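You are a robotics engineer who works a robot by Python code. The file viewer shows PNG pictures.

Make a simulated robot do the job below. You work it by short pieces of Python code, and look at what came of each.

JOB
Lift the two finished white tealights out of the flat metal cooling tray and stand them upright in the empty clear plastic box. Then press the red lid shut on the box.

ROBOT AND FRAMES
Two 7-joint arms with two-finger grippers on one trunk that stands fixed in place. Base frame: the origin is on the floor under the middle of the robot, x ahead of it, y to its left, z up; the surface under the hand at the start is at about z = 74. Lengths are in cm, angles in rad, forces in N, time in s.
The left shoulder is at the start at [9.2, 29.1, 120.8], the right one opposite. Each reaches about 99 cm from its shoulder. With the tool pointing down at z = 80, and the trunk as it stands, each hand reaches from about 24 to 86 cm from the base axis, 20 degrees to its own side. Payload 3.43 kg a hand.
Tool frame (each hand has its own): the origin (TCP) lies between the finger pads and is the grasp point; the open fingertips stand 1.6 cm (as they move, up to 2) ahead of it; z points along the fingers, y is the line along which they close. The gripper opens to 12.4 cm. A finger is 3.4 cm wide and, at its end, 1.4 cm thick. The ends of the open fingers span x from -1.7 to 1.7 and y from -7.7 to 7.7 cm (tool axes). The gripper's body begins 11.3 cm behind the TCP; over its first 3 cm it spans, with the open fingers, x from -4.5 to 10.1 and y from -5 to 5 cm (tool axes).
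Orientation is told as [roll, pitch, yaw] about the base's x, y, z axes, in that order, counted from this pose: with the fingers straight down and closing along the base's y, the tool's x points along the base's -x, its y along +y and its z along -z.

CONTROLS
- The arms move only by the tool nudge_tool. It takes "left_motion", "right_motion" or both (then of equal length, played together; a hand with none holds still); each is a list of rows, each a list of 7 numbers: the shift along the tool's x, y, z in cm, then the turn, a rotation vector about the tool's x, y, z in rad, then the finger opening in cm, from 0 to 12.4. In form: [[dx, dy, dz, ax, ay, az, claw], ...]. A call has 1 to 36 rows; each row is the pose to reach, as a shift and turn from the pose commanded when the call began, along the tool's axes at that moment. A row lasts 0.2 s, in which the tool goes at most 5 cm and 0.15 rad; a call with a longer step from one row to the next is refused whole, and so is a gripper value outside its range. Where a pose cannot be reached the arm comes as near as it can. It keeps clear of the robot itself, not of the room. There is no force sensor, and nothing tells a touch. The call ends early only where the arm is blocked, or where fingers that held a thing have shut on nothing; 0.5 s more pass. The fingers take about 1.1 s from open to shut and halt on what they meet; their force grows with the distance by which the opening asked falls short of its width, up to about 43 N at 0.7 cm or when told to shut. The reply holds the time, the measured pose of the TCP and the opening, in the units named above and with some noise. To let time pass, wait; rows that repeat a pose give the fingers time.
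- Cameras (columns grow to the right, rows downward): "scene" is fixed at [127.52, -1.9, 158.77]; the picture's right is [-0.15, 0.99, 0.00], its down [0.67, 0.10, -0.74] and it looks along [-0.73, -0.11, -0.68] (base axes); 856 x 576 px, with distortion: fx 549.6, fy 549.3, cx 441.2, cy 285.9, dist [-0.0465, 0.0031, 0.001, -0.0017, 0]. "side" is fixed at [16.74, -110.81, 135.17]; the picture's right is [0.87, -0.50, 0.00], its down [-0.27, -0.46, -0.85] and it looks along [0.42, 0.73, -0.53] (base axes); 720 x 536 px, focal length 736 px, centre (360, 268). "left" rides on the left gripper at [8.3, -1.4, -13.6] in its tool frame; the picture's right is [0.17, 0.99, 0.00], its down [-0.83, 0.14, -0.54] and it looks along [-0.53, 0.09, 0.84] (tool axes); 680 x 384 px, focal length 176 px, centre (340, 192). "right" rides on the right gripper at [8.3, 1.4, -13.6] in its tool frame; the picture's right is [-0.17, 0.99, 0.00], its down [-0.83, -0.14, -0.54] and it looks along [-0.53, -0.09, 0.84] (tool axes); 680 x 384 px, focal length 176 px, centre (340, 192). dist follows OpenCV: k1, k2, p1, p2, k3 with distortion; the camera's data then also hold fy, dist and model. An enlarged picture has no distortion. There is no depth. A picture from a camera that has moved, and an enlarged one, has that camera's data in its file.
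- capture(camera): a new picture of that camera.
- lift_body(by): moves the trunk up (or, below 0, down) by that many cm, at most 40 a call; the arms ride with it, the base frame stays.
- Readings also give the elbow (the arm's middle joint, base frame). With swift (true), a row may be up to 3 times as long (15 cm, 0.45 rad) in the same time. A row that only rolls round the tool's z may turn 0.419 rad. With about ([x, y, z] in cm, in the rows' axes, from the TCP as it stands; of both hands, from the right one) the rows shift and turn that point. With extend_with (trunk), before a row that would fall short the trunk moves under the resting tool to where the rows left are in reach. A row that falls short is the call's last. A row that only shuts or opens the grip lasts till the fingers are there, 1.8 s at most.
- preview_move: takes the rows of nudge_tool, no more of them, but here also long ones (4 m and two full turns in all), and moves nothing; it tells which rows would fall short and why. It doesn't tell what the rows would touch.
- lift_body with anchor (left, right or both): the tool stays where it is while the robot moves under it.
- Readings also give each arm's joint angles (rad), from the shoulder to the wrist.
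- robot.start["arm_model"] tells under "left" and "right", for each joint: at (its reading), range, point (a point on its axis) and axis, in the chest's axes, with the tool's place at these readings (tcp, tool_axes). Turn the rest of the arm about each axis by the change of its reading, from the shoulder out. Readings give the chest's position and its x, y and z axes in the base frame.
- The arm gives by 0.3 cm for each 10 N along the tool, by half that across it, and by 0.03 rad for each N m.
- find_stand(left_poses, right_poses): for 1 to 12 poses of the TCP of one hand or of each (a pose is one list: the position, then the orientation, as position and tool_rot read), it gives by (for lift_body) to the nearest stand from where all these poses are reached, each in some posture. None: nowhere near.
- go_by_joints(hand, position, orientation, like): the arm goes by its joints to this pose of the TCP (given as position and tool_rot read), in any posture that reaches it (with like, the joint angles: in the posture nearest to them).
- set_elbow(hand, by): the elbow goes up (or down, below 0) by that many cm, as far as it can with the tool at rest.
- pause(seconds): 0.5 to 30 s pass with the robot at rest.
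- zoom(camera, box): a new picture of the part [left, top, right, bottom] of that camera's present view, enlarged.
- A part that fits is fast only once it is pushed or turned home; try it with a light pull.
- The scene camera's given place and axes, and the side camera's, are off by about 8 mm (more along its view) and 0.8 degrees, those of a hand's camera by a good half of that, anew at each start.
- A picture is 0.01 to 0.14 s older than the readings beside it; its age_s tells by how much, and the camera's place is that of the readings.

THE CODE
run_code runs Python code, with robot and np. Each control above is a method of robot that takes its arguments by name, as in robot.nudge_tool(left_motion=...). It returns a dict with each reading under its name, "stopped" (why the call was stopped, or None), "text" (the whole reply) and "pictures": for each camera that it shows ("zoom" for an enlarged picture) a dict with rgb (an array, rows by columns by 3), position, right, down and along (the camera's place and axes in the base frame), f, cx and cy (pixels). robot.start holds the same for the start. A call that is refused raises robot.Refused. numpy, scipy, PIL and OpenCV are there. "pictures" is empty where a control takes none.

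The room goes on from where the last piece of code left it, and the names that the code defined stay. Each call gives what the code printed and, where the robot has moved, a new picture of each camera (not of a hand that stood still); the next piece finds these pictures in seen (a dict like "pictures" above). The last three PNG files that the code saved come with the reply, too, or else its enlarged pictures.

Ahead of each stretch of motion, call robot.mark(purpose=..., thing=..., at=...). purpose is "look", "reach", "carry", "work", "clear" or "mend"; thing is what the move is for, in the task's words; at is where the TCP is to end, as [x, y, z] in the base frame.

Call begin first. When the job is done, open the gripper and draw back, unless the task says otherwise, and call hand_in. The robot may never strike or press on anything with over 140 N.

Request:
begin()

```text
The code runs in /workdir/runs/start0.
time_s: 0.0
left_position: [40.72, 37.13, 116.68]
left_tool_rot: [0.0, 0.0, -0.001]
left_finger_gap: 12.4
left_joint angles: [0.438, 2.4, 0.607, 2.197, -1.25, 0.85, 2.67]
left_elbow: [15.7, 53.81, 149.69]
right_position: [45.41, -53.94, 108.1]
right_tool_rot: [0.001, 0.001, 0.001]
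right_finger_gap: 12.4
right_joint angles: [0.403, 2.332, 0.087, 1.943, -1.127, 0.639, 2.194]
right_elbow: [16.77, -56.62, 146.45]
trunk travel left (down, up): [-36.2, 22.9]
chest position: [7.45, 0.07, 122.0]
chest axes: [[0.8406, 0.0002, -0.5416], [-0.0002, 1.0, 0.0], [0.5416, 0.0001, 0.8406]]
at 0 s; pictures: scene, right, left, side
```

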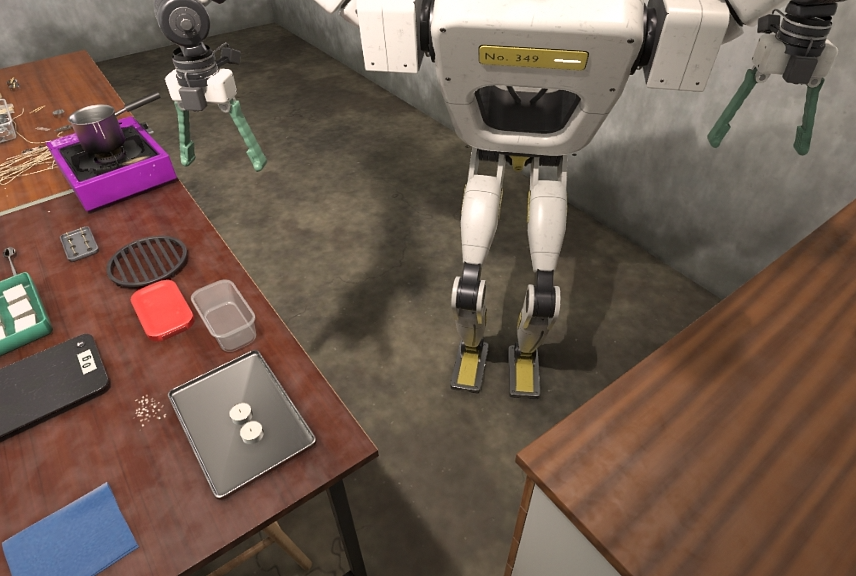

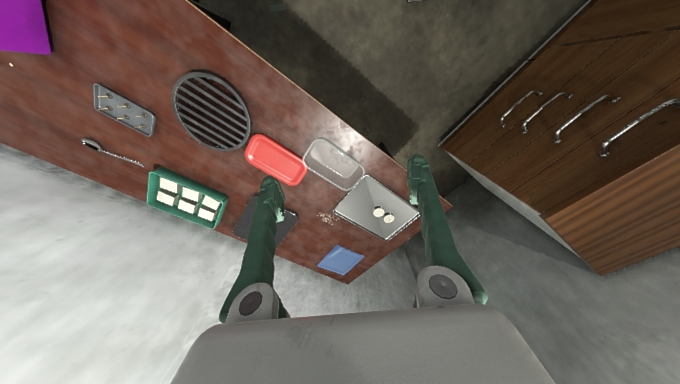

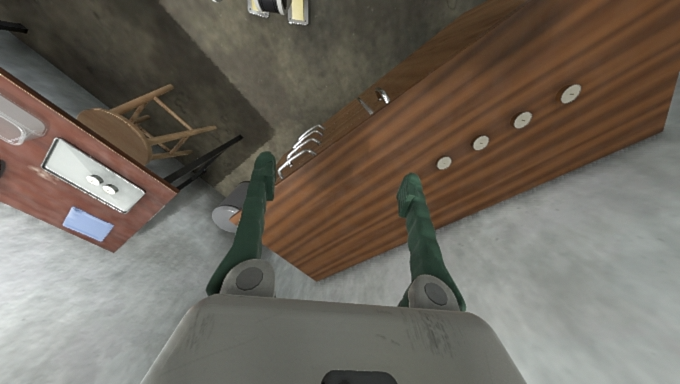

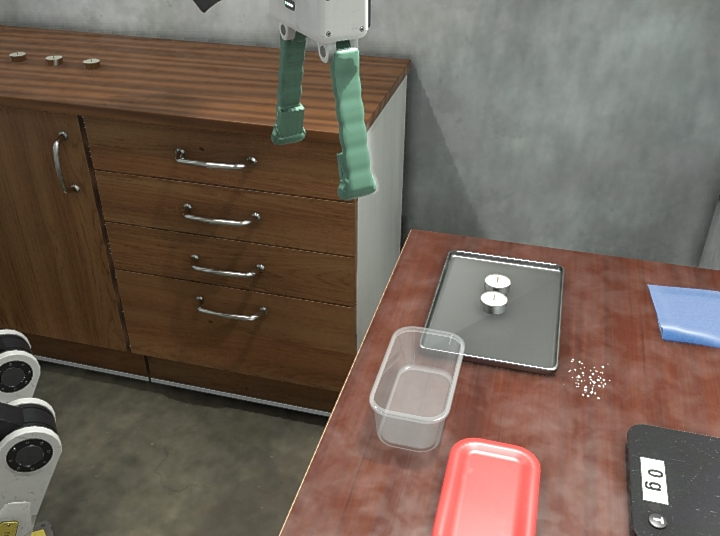

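```python
import pprint
from PIL import Image
print(robot.start.keys())
pprint.pprint(robot.start['arm_model'])
for k,p in robot.start['pictures'].items():
    print(k,{a:b for a,b in p.items() if a!='rgb'})
Z={}
def zoom(cam,box,name):
    r=robot.zoom(camera=cam,box=box)
    p=r['pictures']['zoom']; Z[name]=p
    Image.fromarray(p['rgb']).save(name+'.png')
    print(name,p['rgb'].shape,{a:b for a,b in p.items() if a!='rgb'})
    return p
zoom('scene',[120,260,270,360],'sc_box')
zoom('side',[350,310,560,536],'sd_box')
zoom('right',[235,120,375,200],'r_box')
```

```text
dict_keys(['stopped', 'text', 'time_s', 'left_position', 'left_tool_rot', 'left_finger_gap', 'left_joint angles', 'left_elbow', 'right_position', 'right_tool_rot', 'right_finger_gap', 'right_joint angles', 'right_elbow', 'trunk travel left (down, up)', 'chest position', 'chest axes', 'pictures', 'arm_model'])
{'left': {'at': [0.43773, 2.4, 0.6079, 2.19754, -1.24948, 0.85015, 2.67018],
          'axis': [[0.0, -1.0, 0.0],
                   [0.9057, 0.0, 0.4239],
                   [0.3126, -0.6755, -0.6678],
                   [0.7524, 0.6052, -0.2601],
                   [-0.087, -0.3001, -0.9499],
                   [-0.382, 0.8907, -0.2464],
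                   [-0.5418, 0.0001, 0.8405]],
          'point': [[2.0, 21.6, 0.0],
                    [2.0, 29.1, 0.0],
                    [-1.61, 36.9, 7.71],
                    [-8.17, 53.74, 27.94],
                    [10.07, 34.43, 35.75],
                    [17.45, 37.17, 34.21],
                    [20.43, 37.17, 29.58]],
          'range': [[-1.15192, 2.96706],
                    [-0.40143, 2.56563],
                    [-2.56563, 2.56563],
                    [0.03491, 2.51327],
                    [-1.46608, 1.46608],
                    [-2.00713, 2.00713],
                    [-3.00197, 3.00197]],
          'slides': [False, False, False, False, False, False, False],
          'tcp': [30.73, 37.17, 13.61],
          'tool_axes': [[-0.8405, -0.0005, -0.5418],
                        [-0.0004, 1.0, -0.0004],
                        [0.5418, -0.0001, -0.8405]]},
 'right': {'at': [0.40387,
                  2.33228,
                  0.08779,
                  1.94255,
                  -1.12748,
                  0.63827,
                  2.19318],
           'axis': [[0.0, -1.0, 0.0],
                    [-0.9196, 0.0, -0.393],
                    [-0.2711, -0.7238, 0.6345],
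                    [-0.3639, 0.6873, 0.6286],
                    [0.071, -0.6524, 0.7545],
                    [0.6829, 0.5832, 0.44],
                    [0.5416, 0.0001, -0.8406]],
           'point': [[2.0, -21.61, 0.0],
                     [2.0, -29.1, 0.0],
                     [-1.13, -37.45, 7.32],
                     [-5.57, -56.76, 25.86],
                     [20.19, -50.07, 33.47],
                     [26.03, -53.96, 29.56],
                     [29.0, -53.96, 24.93]],
           'range': [[-1.15192, 2.96706],
                     [-0.40143, 2.56563],
                     [-2.56563, 2.56563],
                     [0.03491, 2.51327],
                     [-1.46608, 1.46608],
                     [-2.00713, 2.00713],
                     [-3.00197, 3.00197]],
           'slides': [False, False, False, False, False, False, False],
           'tcp': [39.29, -53.96, 8.96],
           'tool_axes': [[-0.8406, -0.0002, -0.5416],
                         [-0.0002, 1.0, 0.0],
                         [0.5416, 0.0001, -0.8406]]}}
scene {'position': array([127.52,  -1.9 , 158.77]), 'right': array([-0.1517,  0.9884,  0.    ]), 'down': array([ 0.6692,  0.1027, -0.7359]), 'along': array([-0.7274, -0.1116, -0.6771]), 'f': 549.6, 'cx': 441.2, 'cy': 285.9, 'fy': 549.3, 'dist': array([-0.0465,  0.0031,  0.001 , -0.0017,  0.    ]), 'model': 'radial', 'age_s': 0.109}
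right {'position': array([ 37.01, -52.58, 121.57]), 'right': array([1.657e-01, 9.861e-01, 6.000e-04]), 'down': array([ 0.8302, -0.1398,  0.5396]), 'along': array([ 0.5322, -0.0889, -0.8419]), 'f': 176.1, 'cx': 340.0, 'cy': 192.0, 'age_s': 0.092}
left {'position': array([ 32.44,  35.74, 130.38]), 'right': array([-0.1673,  0.986 , -0.0012]), 'down': array([0.8303, 0.1416, 0.539 ]), 'along': array([ 0.5316,  0.0891, -0.8423]), 'f': 176.1, 'cx': 340.0, 'cy': 192.0, 'age_s': 0.107}
side {'position': array([  16.74, -110.81,  135.17]), 'right': array([ 0.8655, -0.5009,  0.    ]), 'down': array([-0.267 , -0.4614, -0.846 ]), 'along': array([ 0.4238,  0.7323, -0.5331]), 'f': 736.3, 'cx': 360.0, 'cy': 268.0, 'age_s': 0.097}
sc_box (575, 856, 3) {'position': array([127.52,  -1.9 , 158.77]), 'right': array([-0.1517,  0.9884,  0.    ]), 'down': array([ 0.6692,  0.1027, -0.7359]), 'along': array([-0.7274, -0.1116, -0.6771]), 'f': 3058.4, 'cx': 1811.6, 'cy': 152.3, 'age_s': 0.109}
sd_box (536, 720, 3) {'position': array([  16.74, -110.81,  135.17]), 'right': array([ 0.8655, -0.5009,  0.    ]), 'down': array([-0.267 , -0.4614, -0.846 ]), 'along': array([ 0.4238,  0.7323, -0.5331]), 'f': 1746.3, 'cx': 134.7, 'cy': -99.6, 'age_s': 0.097}
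r_box (384, 680, 3) {'position': array([ 37.01, -52.58, 121.57]), 'right': array([1.657e-01, 9.861e-01, 6.000e-04]), 'down': array([ 0.8302, -0.1398,  0.5396]), 'along': array([ 0.5322, -0.0889, -0.8419]), 'f': 845.1, 'cx': 508.0, 'cy': 345.6, 'age_s': 0.092}
at 0 s; pictures: sc_box.png, sd_box.png, r_box.png
```

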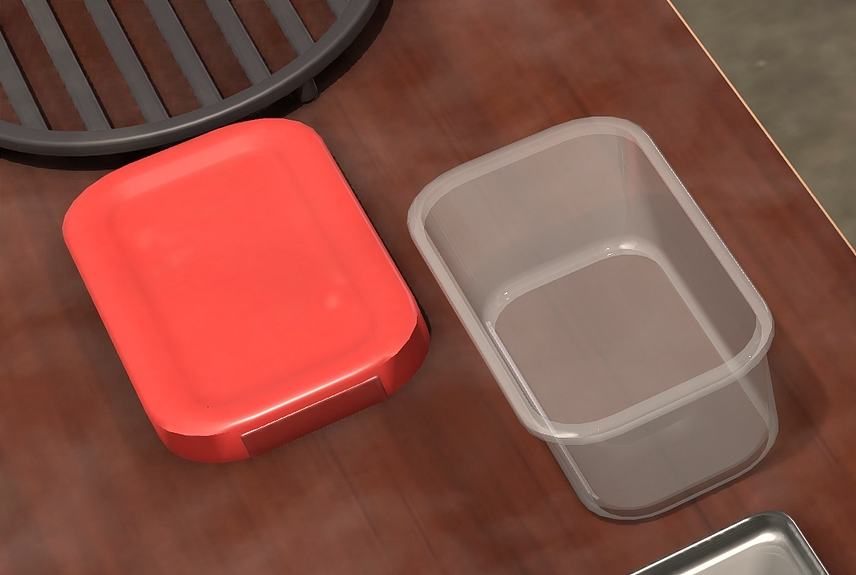

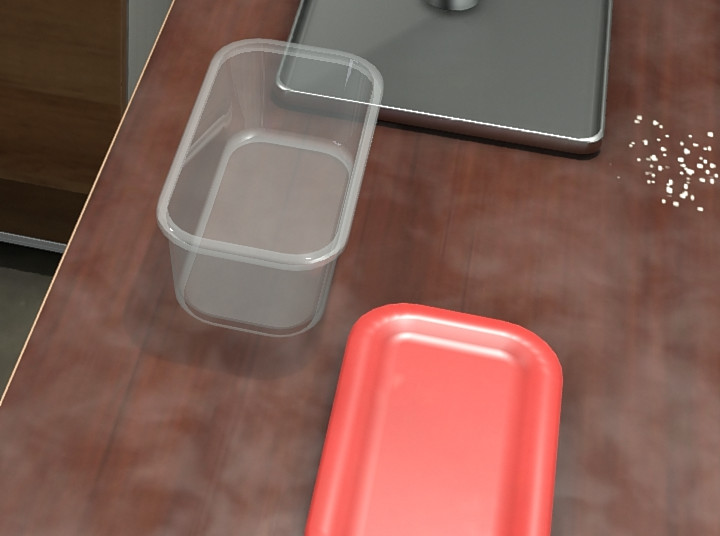

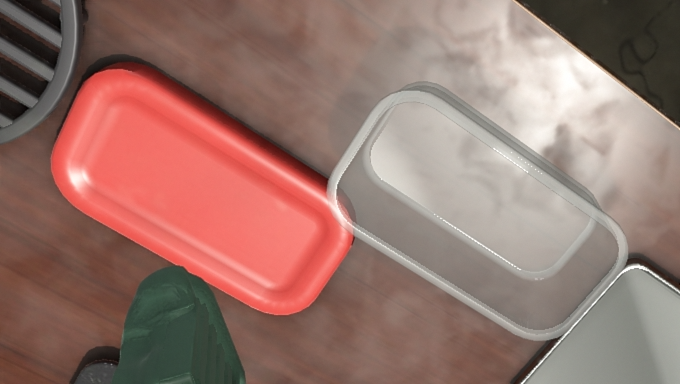

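```python
zoom('scene',[160,345,330,505],'sc_tray')
zoom('side',[410,240,580,380],'sd_tray')
zoom('right',[320,165,460,245],'r_tray')
```

```text
sc_tray (575, 856, 3) {'position': array([127.52,  -1.9 , 158.77]), 'right': array([-0.1517,  0.9884,  0.    ]), 'down': array([ 0.6692,  0.1027, -0.7359]), 'along': array([-0.7274, -0.1116, -0.6771]), 'f': 1931.3, 'cx': 1125.5, 'cy': -208.0, 'age_s': 0.109}
sd_tray (536, 720, 3) {'position': array([  16.74, -110.81,  135.17]), 'right': array([ 0.8655, -0.5009,  0.    ]), 'down': array([-0.267 , -0.4614, -0.846 ]), 'along': array([ 0.4238,  0.7323, -0.5331]), 'f': 2819.1, 'cx': -156.9, 'cy': 107.2, 'age_s': 0.097}
r_tray (384, 680, 3) {'position': array([ 37.01, -52.58, 121.57]), 'right': array([1.657e-01, 9.861e-01, 6.000e-04]), 'down': array([ 0.8302, -0.1398,  0.5396]), 'along': array([ 0.5322, -0.0889, -0.8419]), 'f': 845.1, 'cx': 100.0, 'cy': 129.6, 'age_s': 0.092}
at 0 s; pictures: sc_tray.png, sd_tray.png, r_tray.png
```

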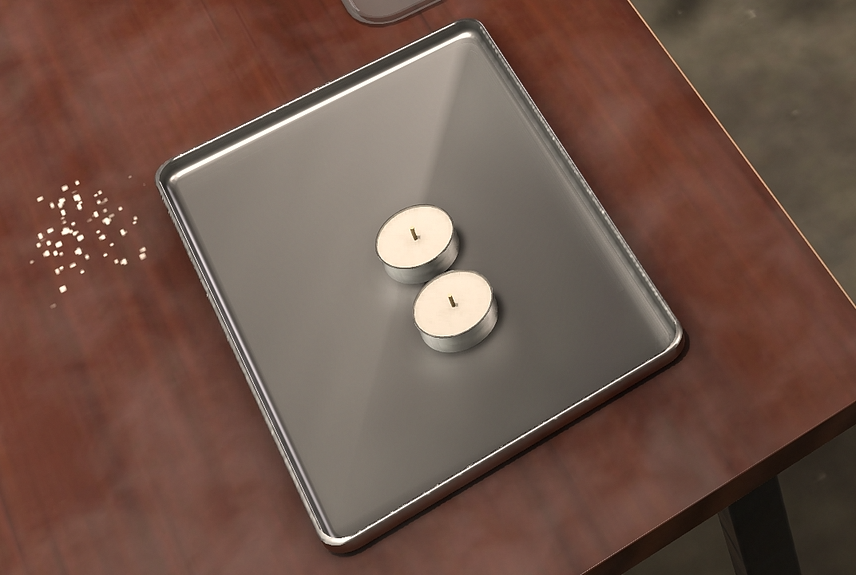

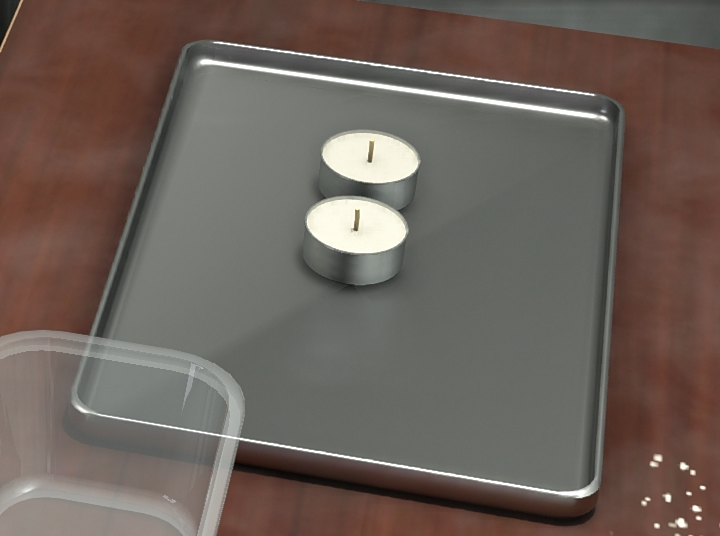

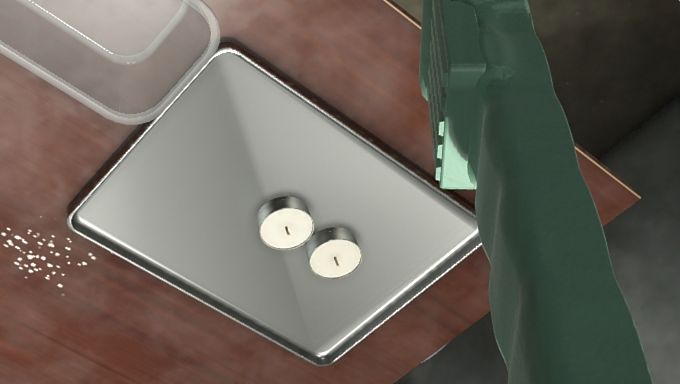

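```python
from scipy.spatial.transform import Rotation as Rot
from scipy.optimize import least_squares
import cv2
def ray(p,u,v):
    d=np.array(p['along'])+np.array(p['right'])*(u-p['cx'])/p['f']+np.array(p['down'])*(v-p['cy'])/p.get('fy',p['f'])
    return np.array(p['position']),d/np.linalg.norm(d)
def proj(p,X):
    X=np.atleast_2d(X)-p['position']
    z=X@p['along']
    return np.stack([p['cx']+p['f']*(X@p['right'])/z,p['cy']+p.get('fy',p['f'])*(X@p['down'])/z],1)
def tri(obs):
    A=np.zeros((3,3));b=np.zeros(3)
    for n,u,v in obs:
        o,d=ray(Z[n],u,v);M=np.eye(3)-np.outer(d,d);A+=M;b+=M@o
    X=np.linalg.solve(A,b)
    res=[]
    for n,u,v in obs:
        o,d=ray(Z[n],u,v);res.append(np.linalg.norm(np.cross(X-o,d)))
    return X.round(2),np.round(res,2)
def onz(n,u,v,z):
    o,d=ray(Z[n] if isinstance(n,str) else n,u,v);return o+d*(z-o[2])/d[2]
print('A wick base',tri([('sc_tray',416,238),('sd_tray',356,230),('r_tray',287,227)]))
print('B wick base',tri([('sc_tray',454,305),('sd_tray',370,162),('r_tray',335,257)]))
print('tray c1',tri([('sc_tray',472,22),('sd_tray',76,408),('r_tray',228,47)]))
print('tray c2',tri([('sc_tray',159,172),('sd_tray',595,493),('r_tray',69,220)]))
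print('tray c3',tri([('sc_tray',333,543),('sd_tray',620,98),('r_tray',324,364)]))
print('tray c4',tri([('sc_tray',682,340),('sd_tray',188,43)]))
zoom('scene',[215,390,280,455],'sc_tl')
zoom('side',[465,265,525,325],'sd_tl')
zoom('left',[30,120,190,230],'l_tray')
```

```text
A wick base (array([ 76.46, -45.98,  75.47]), array([0.34, 0.2 , 0.16]))
B wick base (array([ 79.86, -42.61,  75.41]), array([0.26, 0.22, 0.11]))
tray c1 (array([ 61.94, -49.  ,  74.99]), array([0.49, 0.19, 0.31]))
tray c2 (array([ 74.18, -61.25,  74.77]), array([0.56, 0.23, 0.46]))
tray c3 (array([ 92.01, -43.41,  74.74]), array([0.22, 0.32, 0.3 ]))
tray c4 (array([ 79.73, -31.05,  74.88]), array([0.23, 0.23]))
sc_tl (575, 856, 3) {'position': array([127.52,  -1.9 , 158.77]), 'right': array([-0.1517,  0.9884,  0.    ]), 'down': array([ 0.6692,  0.1027, -0.7359]), 'along': array([-0.7274, -0.1116, -0.6771]), 'f': 4767.2, 'cx': 2119.9, 'cy': -906.7, 'age_s': 0.109}
sd_tl (536, 720, 3) {'position': array([  16.74, -110.81,  135.17]), 'right': array([ 0.8655, -0.5009,  0.    ]), 'down': array([-0.267 , -0.4614, -0.846 ]), 'along': array([ 0.4238,  0.7323, -0.5331]), 'f': 6577.8, 'cx': -846.0, 'cy': 26.8, 'age_s': 0.097}
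l_tray (384, 680, 3) {'position': array([ 32.44,  35.74, 130.38]), 'right': array([-0.1673,  0.986 , -0.0012]), 'down': array([0.8303, 0.1416, 0.539 ]), 'along': array([ 0.5316,  0.0891, -0.8423]), 'f': 614.6, 'cx': 1142.9, 'cy': 251.3, 'age_s': 0.107}
at 0 s; pictures: sc_tl.png, sd_tl.png, l_tray.png
```

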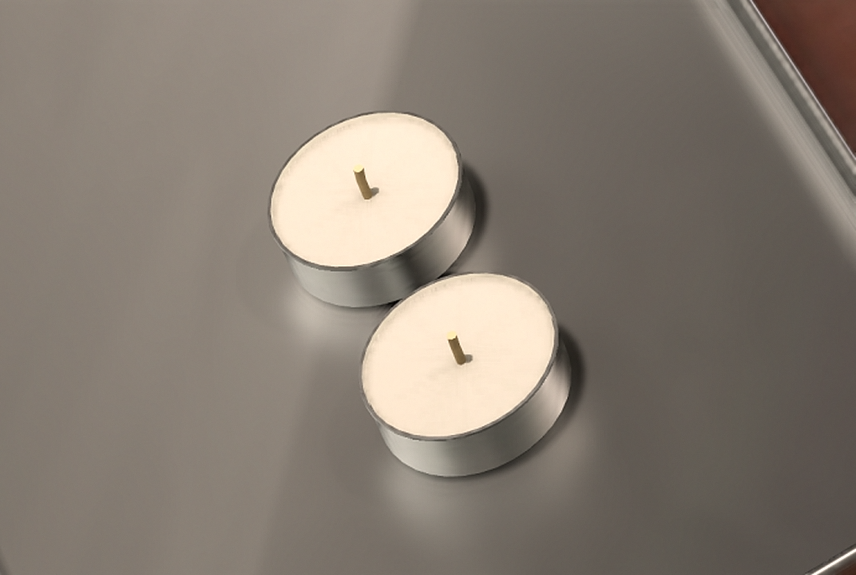

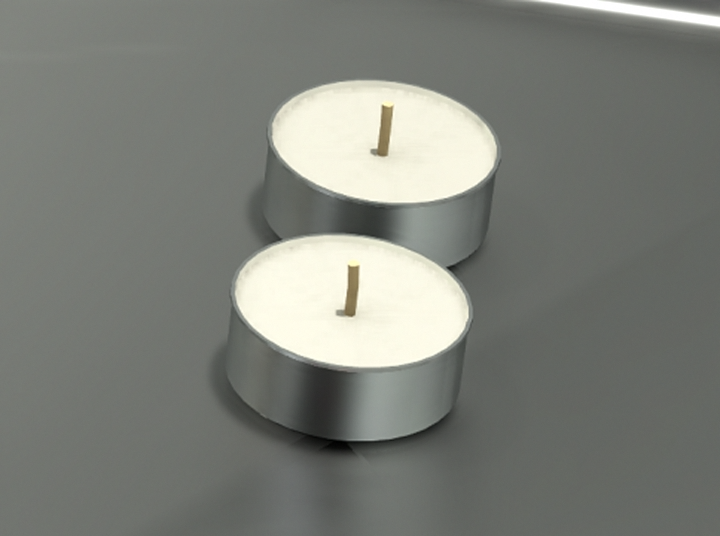

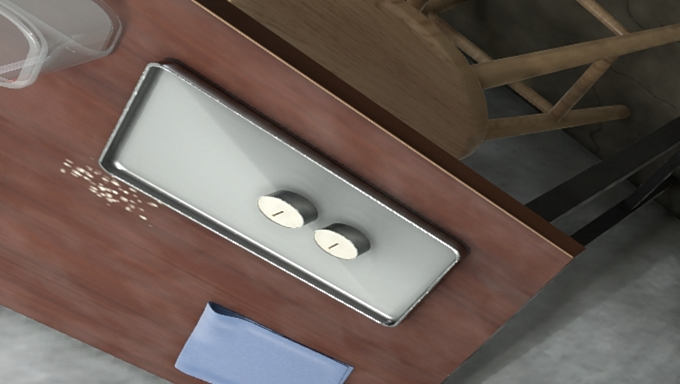

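```python
zoom('side',[220,0,440,210],'sd_grip')
zoom('scene',[130,50,300,180],'sc_grip')
zoom('scene',[680,20,856,165],'sc_gripL')
```

```text
sd_grip (536, 720, 3) {'position': array([  16.74, -110.81,  135.17]), 'right': array([ 0.8655, -0.5009,  0.    ]), 'down': array([-0.267 , -0.4614, -0.846 ]), 'along': array([ 0.4238,  0.7323, -0.5331]), 'f': 1879.4, 'cx': 436.6, 'cy': 684.0, 'age_s': 0.097}
sc_grip (575, 856, 3) {'position': array([127.52,  -1.9 , 158.77]), 'right': array([-0.1517,  0.9884,  0.    ]), 'down': array([ 0.6692,  0.1027, -0.7359]), 'along': array([-0.7274, -0.1116, -0.6771]), 'f': 2335.2, 'cx': 1404.5, 'cy': 1027.3, 'age_s': 0.109}
sc_gripL (575, 856, 3) {'position': array([127.52,  -1.9 , 158.77]), 'right': array([-0.1517,  0.9884,  0.    ]), 'down': array([ 0.6692,  0.1027, -0.7359]), 'along': array([-0.7274, -0.1116, -0.6771]), 'f': 2030.4, 'cx': -821.1, 'cy': 1028.1, 'age_s': 0.109}
at 0 s; pictures: sd_grip.png, sc_grip.png, sc_gripL.png
```

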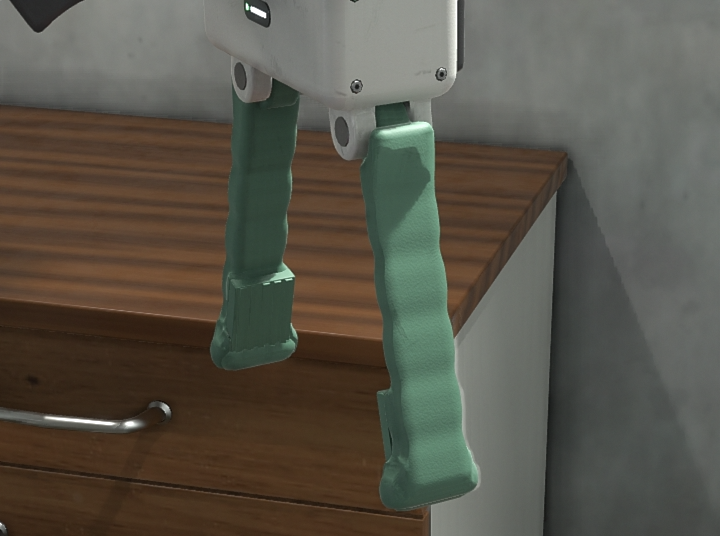

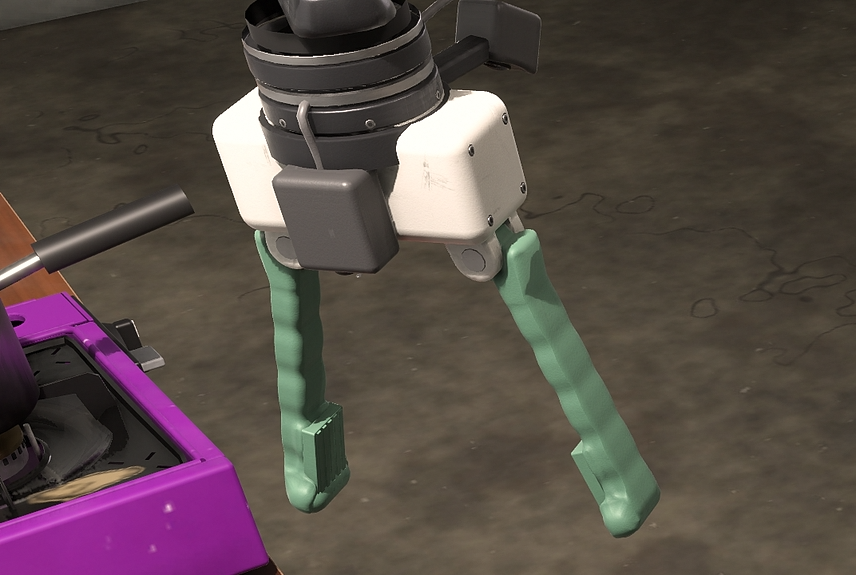

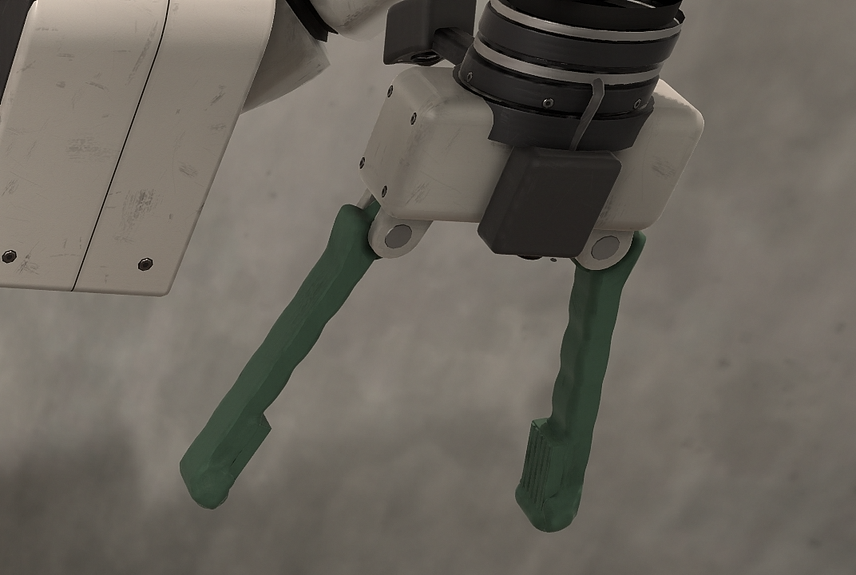

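```python
zoom('scene',[175,272,275,357],'sc_b2')
zoom('side',[355,320,480,458],'sd_b2')
zoom('right',[280,130,390,194],'r_b2')
```

```text
sc_b2 (575, 856, 3) {'position': array([127.52,  -1.9 , 158.77]), 'right': array([-0.1517,  0.9884,  0.    ]), 'down': array([ 0.6692,  0.1027, -0.7359]), 'along': array([-0.7274, -0.1116, -0.6771]), 'f': 3681.4, 'cx': 1885.9, 'cy': 94.7, 'age_s': 0.109}
sd_b2 (536, 720, 3) {'position': array([  16.74, -110.81,  135.17]), 'right': array([ 0.8655, -0.5009,  0.    ]), 'down': array([-0.267 , -0.4614, -0.846 ]), 'along': array([ 0.4238,  0.7323, -0.5331]), 'f': 2859.9, 'cx': 136.7, 'cy': -202.0, 'age_s': 0.097}
r_b2 (384, 680, 3) {'position': array([ 37.01, -52.58, 121.57]), 'right': array([1.657e-01, 9.861e-01, 6.000e-04]), 'down': array([ 0.8302, -0.1398,  0.5396]), 'along': array([ 0.5322, -0.0889, -0.8419]), 'f': 1056.4, 'cx': 370.0, 'cy': 372.0, 'age_s': 0.092}
at 0 s; pictures: sc_b2.png, sd_b2.png, r_b2.png
```

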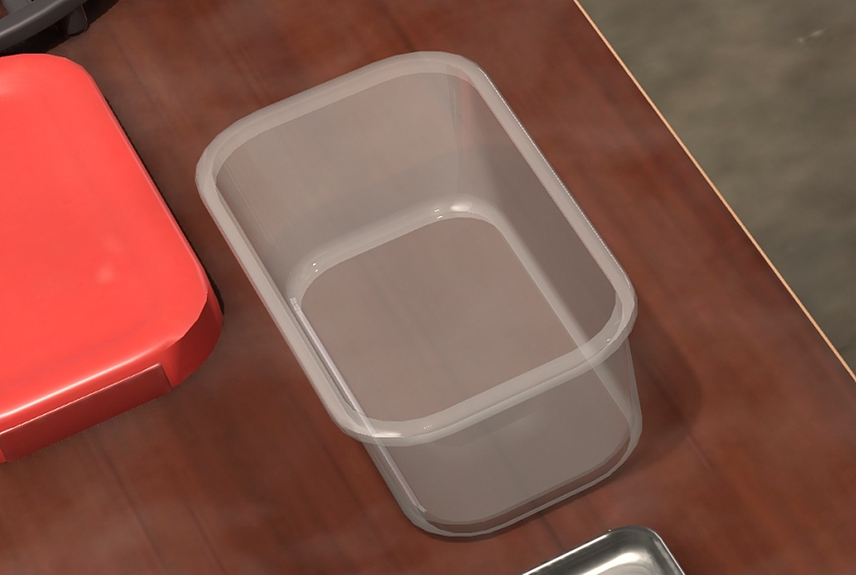

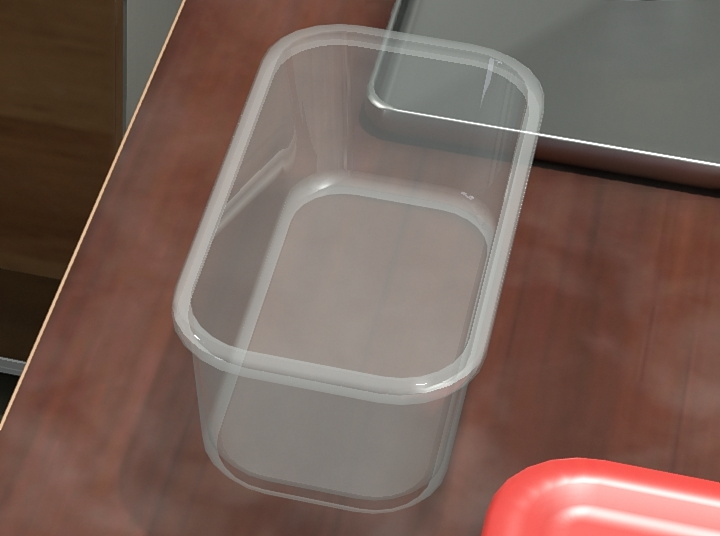

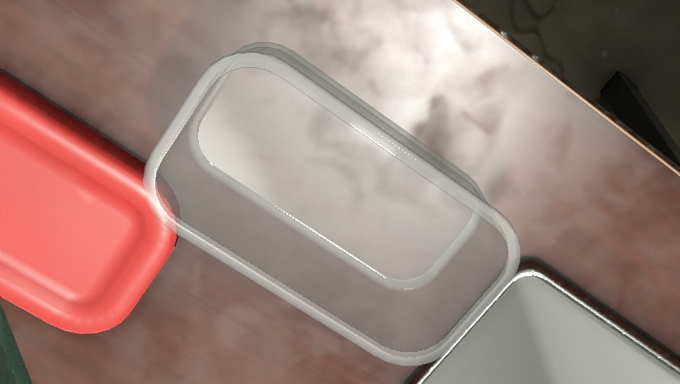

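```python
def sd_rr(P,c,yaw,L,W,r):
    d=P[:,:2]-c; a=d@np.array([np.cos(yaw),np.sin(yaw)]); b=d@np.array([-np.sin(yaw),np.cos(yaw)])
    q=np.stack([abs(a)-L/2+r,abs(b)-W/2+r],1)
    return np.linalg.norm(np.maximum(q,0),axis=1)+np.minimum(q.max(1),0)-r
rim_out={'sc_b2':[(196,178),(204,150),(232,124),(310,89),(385,59),(425,51),(465,57),(488,78),(560,182),(625,277),(637,305),(626,340),(590,370),(500,409),(430,440),(385,446),(345,433),(322,400),(265,303),(205,203)],
'sd_b2':[(262,62),(285,36),(325,24),(400,32),(490,47),(530,70),(544,105),(515,232),(484,360),(462,390),(415,404),(330,390),(240,372),(195,353),(172,315),(180,280),(220,172)],
'r_b2':[(145,180),(150,160),(180,113),(212,68),(245,52),(275,57),(380,128),(490,203),(514,228),(520,260),(505,290),(450,350),(415,365),(385,359),(280,298),(170,231),(150,208)]}
rim_in={'sc_b2':[(216,180),(225,157),(250,138),(330,102),(400,75),(440,72),(472,88),(540,183),(605,277),(616,305),(600,335),(560,358),(480,394),(420,418),(385,421),(350,405),(290,305),(222,197)],
'sd_b2':[(272,80),(295,53),(335,44),(410,55),(490,69),(518,87),(526,112),(498,230),(468,345),(450,367),(410,378),(330,365),(240,348),(205,332),(190,305),(228,195)],
'r_b2':[(157,180),(185,125),(217,80),(245,68),(275,72),(380,143),(480,212),(505,240),(507,265),(480,300),(440,343),(410,352),(385,346),(280,286),(178,221),(162,203)]}
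floor_in={'sc_b2':[(302,298),(315,275),(345,260),(430,225),(470,217),(495,228),(540,295),(620,410),(630,435),(615,462),(560,490),(490,520),(455,524),(425,512)],
'sd_b2':[(297,212),(315,197),(345,194),(440,211),(475,224),(487,250),(432,470),(410,494),(375,498),(270,480),(232,465),(217,440),(255,325)],
'r_b2':[(198,135),(210,163),(280,208),(385,276),(410,279),(430,270),(470,218),(215,95)]}
def fitrr(obs,x0,fixz=None):
    def f(x):
        z=x[6] if fixz is None else fixz
        r=[]
        for n,pts in obs.items():
            P=np.array([onz(n,u,v,z) for u,v in pts])
            r+=list(sd_rr(P,x[:2],x[2],x[3],x[4],x[5]))
        return np.array(r)
    s=least_squares(f,x0); return s.x.round(3),np.sqrt(np.mean(s.fun**2)).round(3)
for nm,o,z in (('out',rim_out,80),('in',rim_in,80),('floor',floor_in,74)):
    x,e=fitrr(o,[57,-56,.78,15,9,2,z]);print(nm,x,e)
    for n in o:
        print('  ',n,fitrr({n:o[n]},x,fixz=x[6]))
```

```text
out [ 55.691 -57.638   0.79   16.393   9.081   2.527  79.899] 0.377
   sc_b2 (array([ 55.905, -58.148,   0.79 ,  16.883,   9.05 ,   2.527,  79.899]), np.float64(0.021))
   sd_b2 (array([ 55.481, -57.54 ,   0.789,  16.474,   8.935,   2.476,  79.899]), np.float64(0.043))
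   r_b2 (array([ 55.594, -57.127,   0.786,  15.853,   8.995,   2.58 ,  79.899]), np.float64(0.035))
in [ 55.63  -57.643   0.795  14.746   8.006   2.062  79.869] 0.347
   sc_b2 (array([ 55.886, -58.148,   0.805,  14.935,   7.99 ,   2.02 ,  79.869]), np.float64(0.03))
   sd_b2 (array([ 55.437, -57.548,   0.78 ,  14.431,   7.96 ,   1.953,  79.869]), np.float64(0.019))
   r_b2 (array([ 55.551, -57.152,   0.791,  14.895,   7.886,   2.252,  79.869]), np.float64(0.04))
floor [ 55.688 -57.665   0.781  13.133   6.002   0.918  74.331] 0.296
   sc_b2 (array([ 55.957, -58.054,   0.804,  13.532,   6.32 ,   1.576,  74.331]), np.float64(0.057))
   sd_b2 (array([ 55.442, -57.522,   0.778,  13.014,   6.34 ,   1.558,  74.331]), np.float64(0.028))
   r_b2 (array([ 55.635, -57.255,   0.781,  13.38 ,   6.113,   1.942,  74.331]), np.float64(0.015))
at 0 s; pictures: none, as the robot has not moved
```

```python
zoom('scene',[118,270,208,348],'sc_lid')
zoom('side',[415,428,560,536],'sd_lid')
zoom('right',[222,128,332,192],'r_lid')
S0=robot.start['pictures']
Z['side0']=S0['side'];Z['left0']=S0['left'];Z['right0']=S0['right'];Z['scene0']=S0['scene']
print('cabinet corner',tri([('scene0',517,458),('side0',368,131),('right0',441,145)]))
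q=np.pi/4
poses=[[76.5,-46,76,0,0,q],[76.5,-46,86,0,0,q],[79.9,-42.6,76,0,0,-q],[79.9,-42.6,86,0,0,-q],[53.6,-59.6,76,0,0,-q],[57.7,-55.5,86,0,0,-q],[55,-72,76,0,0,q],[55.6,-57.5,82,0,0,q]]
print(robot.find_stand(right_poses=poses)['text'])
for p in poses: print(p,robot.find_stand(right_poses=[p])['text'])
```

```text
sc_lid (575, 856, 3) {'position': array([127.52,  -1.9 , 158.77]), 'right': array([-0.1517,  0.9884,  0.    ]), 'down': array([ 0.6692,  0.1027, -0.7359]), 'along': array([-0.7274, -0.1116, -0.6771]), 'f': 3988.1, 'cx': 2468.2, 'cy': 118.7, 'age_s': 0.109}
sd_lid (536, 720, 3) {'position': array([  16.74, -110.81,  135.17]), 'right': array([ 0.8655, -0.5009,  0.    ]), 'down': array([-0.267 , -0.4614, -0.846 ]), 'along': array([ 0.4238,  0.7323, -0.5331]), 'f': 3654.3, 'cx': -272.8, 'cy': -794.1, 'age_s': 0.097}
r_lid (384, 680, 3) {'position': array([ 37.01, -52.58, 121.57]), 'right': array([1.657e-01, 9.861e-01, 6.000e-04]), 'down': array([ 0.8302, -0.1398,  0.5396]), 'along': array([ 0.5322, -0.0889, -0.8419]), 'f': 1056.4, 'cx': 718.0, 'cy': 384.0, 'age_s': 0.092}
cabinet corner (array([72.17, -8.04, 73.67]), array([12.32, 14.88, 20.76]))
by: None
[76.5, -46, 76, 0, 0, 0.7853981633974483] by: -20.0
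[76.5, -46, 86, 0, 0, 0.7853981633974483] by: -20.0
[79.9, -42.6, 76, 0, 0, -0.7853981633974483] by: -30.0
[79.9, -42.6, 86, 0, 0, -0.7853981633974483] by: -10.0
[53.6, -59.6, 76, 0, 0, -0.7853981633974483] by: 0.0
[57.7, -55.5, 86, 0, 0, -0.7853981633974483] by: 0.0
[55, -72, 76, 0, 0, 0.7853981633974483] by: -20.0
[55.6, -57.5, 82, 0, 0, 0.7853981633974483] by: 0.0
at 0 s; pictures: scene, side, sc_lid.png, sd_lid.png, r_lid.png
```

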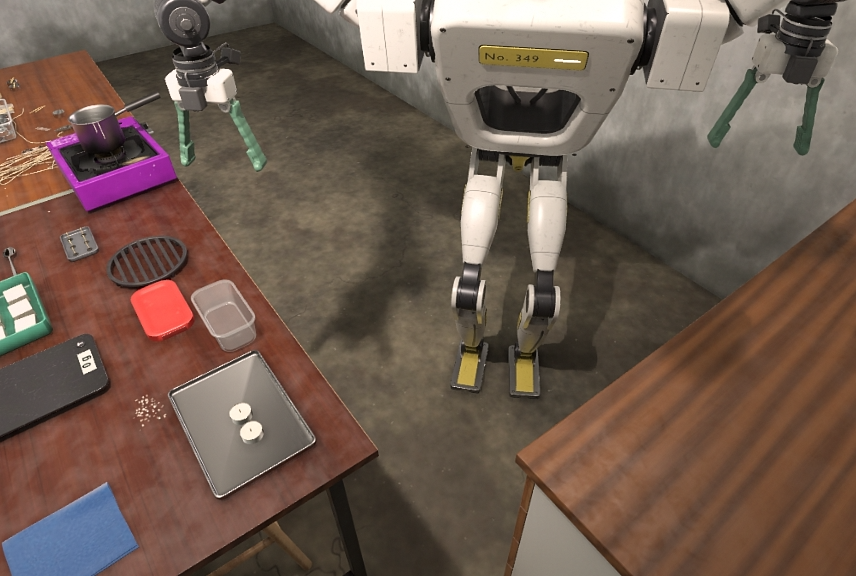

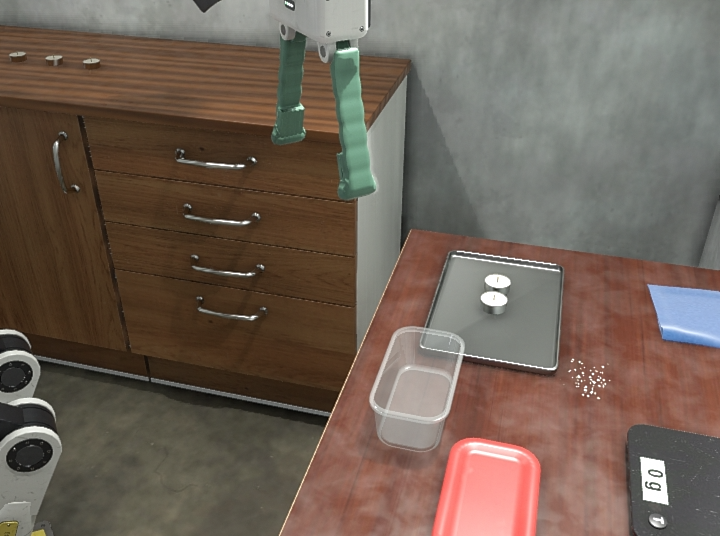

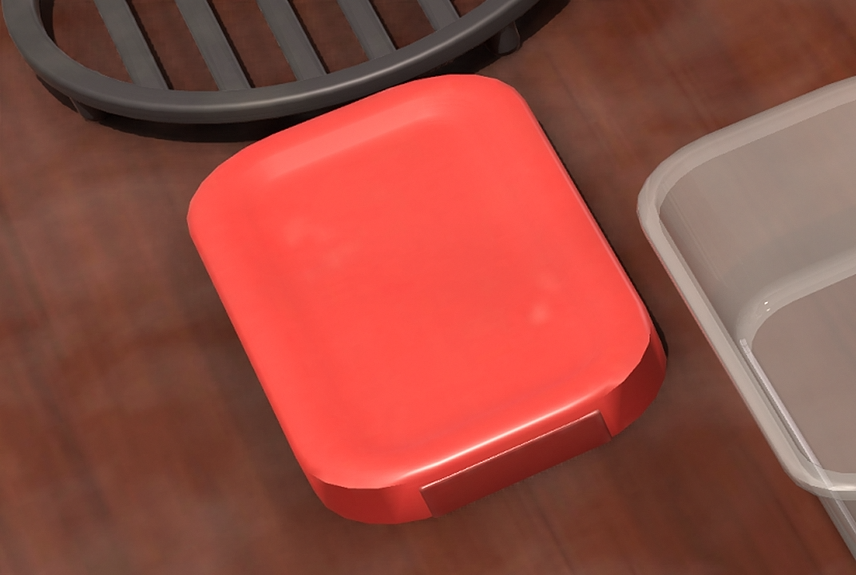

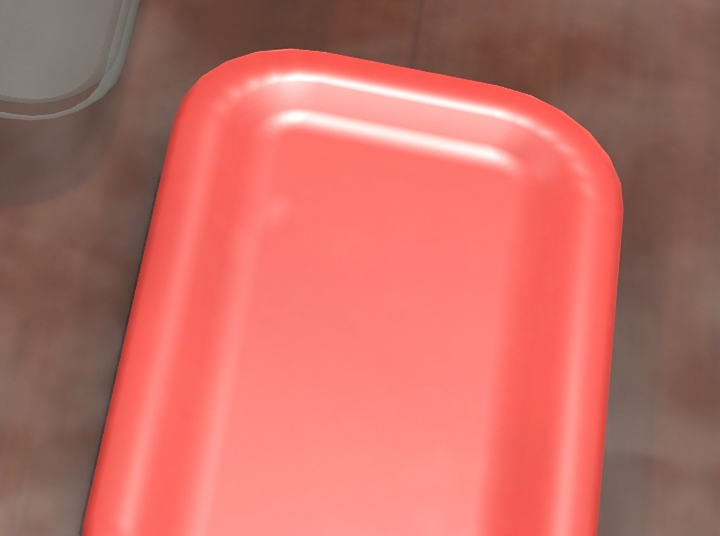

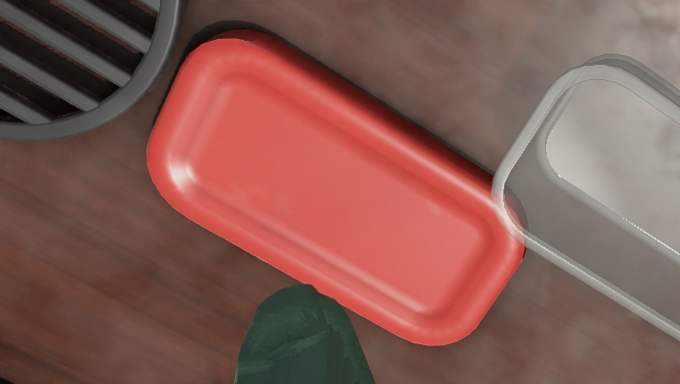

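```python
print('cabinet corner',tri([('scene0',517,458),('side0',368,131)]))
lid_top={'sc_lid':[(187,215),(198,185),(235,155),(320,117),(410,81),(455,74),(500,80),(525,103),(585,205),(645,305),(650,335),(635,370),(600,394),(510,435),(420,475),(365,488),(320,481),(297,462),(240,335)],
'sd_lid':[(85,520),(130,320),(180,108),(205,74),(250,53),(300,49),(400,67),(520,90),(575,120),(612,165),(623,215),(600,520)],
'r_lid':[(147,155),(152,135),(172,95),(197,52),(225,38),(255,44),(380,125),(490,198),(522,255),(495,298),(465,334),(435,346),(405,341),(190,219),(160,193)]}
x,e=fitrr(lid_top,[55,-72,.78,16,9,2,75.5]);print(x,e)
for n in lid_top: print(n,fitrr({n:lid_top[n]},x,fixz=75.3))
def fs(poses): return robot.find_stand(right_poses=poses)['text']
for yaw in (-135,-90,-45,-20,0,20,45,90,135):
    y=np.radians(yaw)
    print(yaw,'A',fs([[76.5,-46,76,0,0,y]]),'B',fs([[79.9,-42.6,76,0,0,y]]),'box',fs([[53.6,-59.6,76,0,0,y],[57.7,-55.5,76,0,0,y],[55.6,-57.5,86,0,0,y]]),'lid',fs([[x[0],x[1],76,0,0,y]]))
```

```text
cabinet corner (array([83.34,  2.42, 83.3 ]), array([0.66, 0.66]))
[ 53.582 -73.948   0.781  16.619   9.737   2.634  75.647] 0.501
sc_lid (array([ 53.609, -74.928,   0.797,  17.125,   9.857,   2.763,  75.647]), np.float64(0.045))
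sd_lid (array([-3.138680e+02, -4.407390e+02,  7.850000e-01,  1.055752e+03,
        9.697000e+00,  2.988000e+00,  7.564700e+01]), np.float64(0.023))
r_lid (array([ 53.536, -73.383,   0.758,  16.551,   9.447,   2.631,  75.647]), np.float64(0.056))
-135 A by: -30.0 B by: -30.0 box by: 0.0 lid by: -20.0
-90 A by: -20.0 B by: -30.0 box by: 0.0 lid by: -20.0
-45 A by: -20.0 B by: -30.0 box by: 0.0 lid by: -20.0
-20 A by: -20.0 B by: -30.0 box by: 0.0 lid by: -20.0
0 A by: -20.0 B by: -30.0 box by: 0.0 lid by: -20.0
20 A by: -20.0 B by: -30.0 box by: 0.0 lid by: -20.0
45 A by: -20.0 B by: -30.0 box by: 0.0 lid by: -20.0
90 A by: -20.0 B by: -30.0 box by: 0.0 lid by: -20.0
135 A by: -20.0 B by: -30.0 box by: 0.0 lid by: -20.0
at 0 s; pictures: scene, side
```

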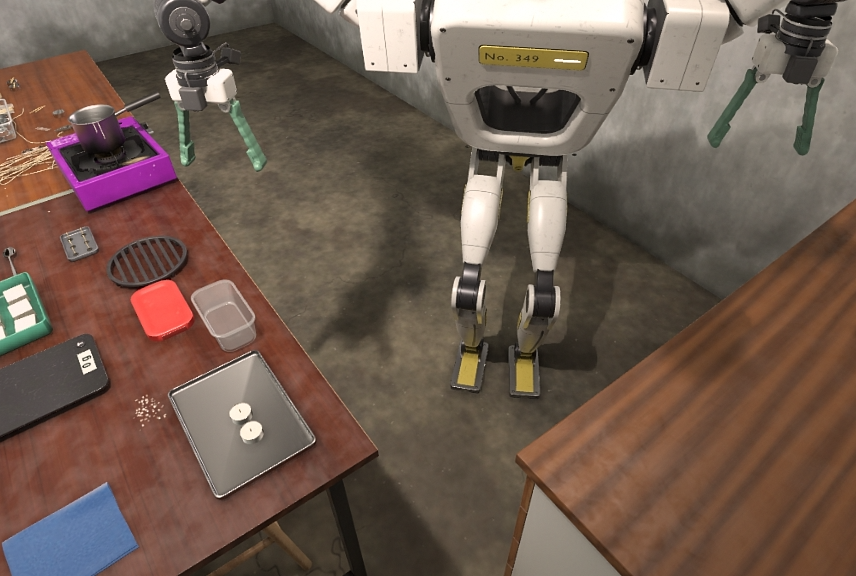

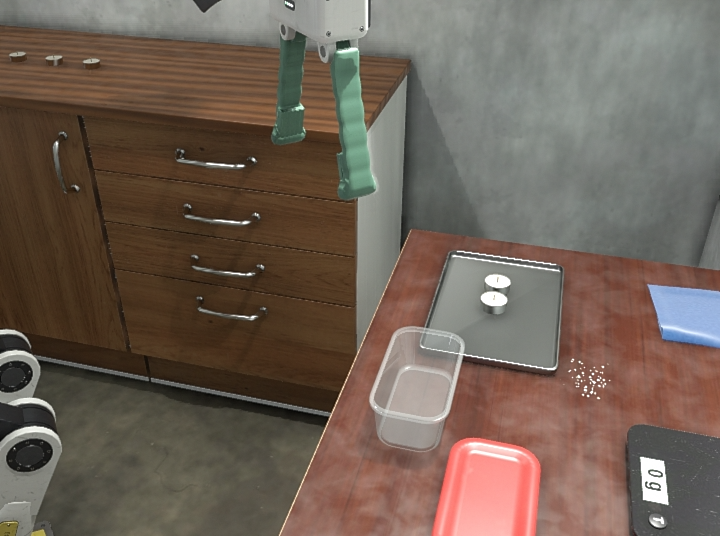

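```python
A0=[76.5,-46];B0=[79.9,-42.6];L0=[53.6,-74]
P={'A':A0+[76,0,0,q],'Aup':A0+[86,0,0,q],'B':B0+[76,0,0,-q],'Bup':B0+[86,0,0,-q],'Bup81':B0+[81,0,0,-q],'b1':[53.6,-59.6,76,0,0,-q],'b2':[57.7,-55.5,76,0,0,-q],'bup':[55.6,-57.5,86,0,0,-q],'L':L0+[76,0,0,q],'Lup':L0+[86,0,0,q],'Lb':[55.6,-57.5,82,0,0,q]}
for k in P: print('B+',k,fs([P['B'],P[k]]))
for z in (76,78,80,82,86,90):
    print(z,[ (d,fs([[76.5+d*.707,-46+d*.707,z,0,0,-q]])[4:]) for d in (-6,-3,0,2,4,5,6,7,8,10)])
```

```text
B+ A by: -20.0
B+ Aup by: -20.0
B+ B by: -30.0
B+ Bup by: None
B+ Bup81 by: -30.0
B+ b1 by: -30.0
B+ b2 by: -30.0
B+ bup by: -30.0
B+ L by: -30.0
B+ Lup by: -30.0
B+ Lb by: -30.0
76 [(-6, '-30.0'), (-3, '-30.0'), (0, '-20.0'), (2, '-30.0'), (4, '-30.0'), (5, '-30.0'), (6, '-30.0'), (7, '-30.0'), (8, '-30.0'), (10, '-20.0')]
78 [(-6, '-30.0'), (-3, '-20.0'), (0, '-30.0'), (2, '-30.0'), (4, '-30.0'), (5, '-30.0'), (6, '-30.0'), (7, 'None'), (8, 'None'), (10, 'None')]
80 [(-6, '-30.0'), (-3, '-20.0'), (0, '-20.0'), (2, '-30.0'), (4, '-30.0'), (5, '-30.0'), (6, '-20.0'), (7, 'None'), (8, 'None'), (10, 'None')]
82 [(-6, '-20.0'), (-3, '-20.0'), (0, '-20.0'), (2, '-20.0'), (4, '-30.0'), (5, '-20.0'), (6, 'None'), (7, '-20.0'), (8, '-20.0'), (10, 'None')]
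86 [(-6, '-20.0'), (-3, '-20.0'), (0, '-20.0'), (2, '-20.0'), (4, '-10.0'), (5, '-10.0'), (6, '-20.0'), (7, '-20.0'), (8, '-20.0'), (10, 'None')]
90 [(-6, '-20.0'), (-3, '-20.0'), (0, '-20.0'), (2, 'None'), (4, 'None'), (5, 'None'), (6, 'None'), (7, '-20.0'), (8, 'None'), (10, 'None')]
at 0 s; pictures: scene, side
```

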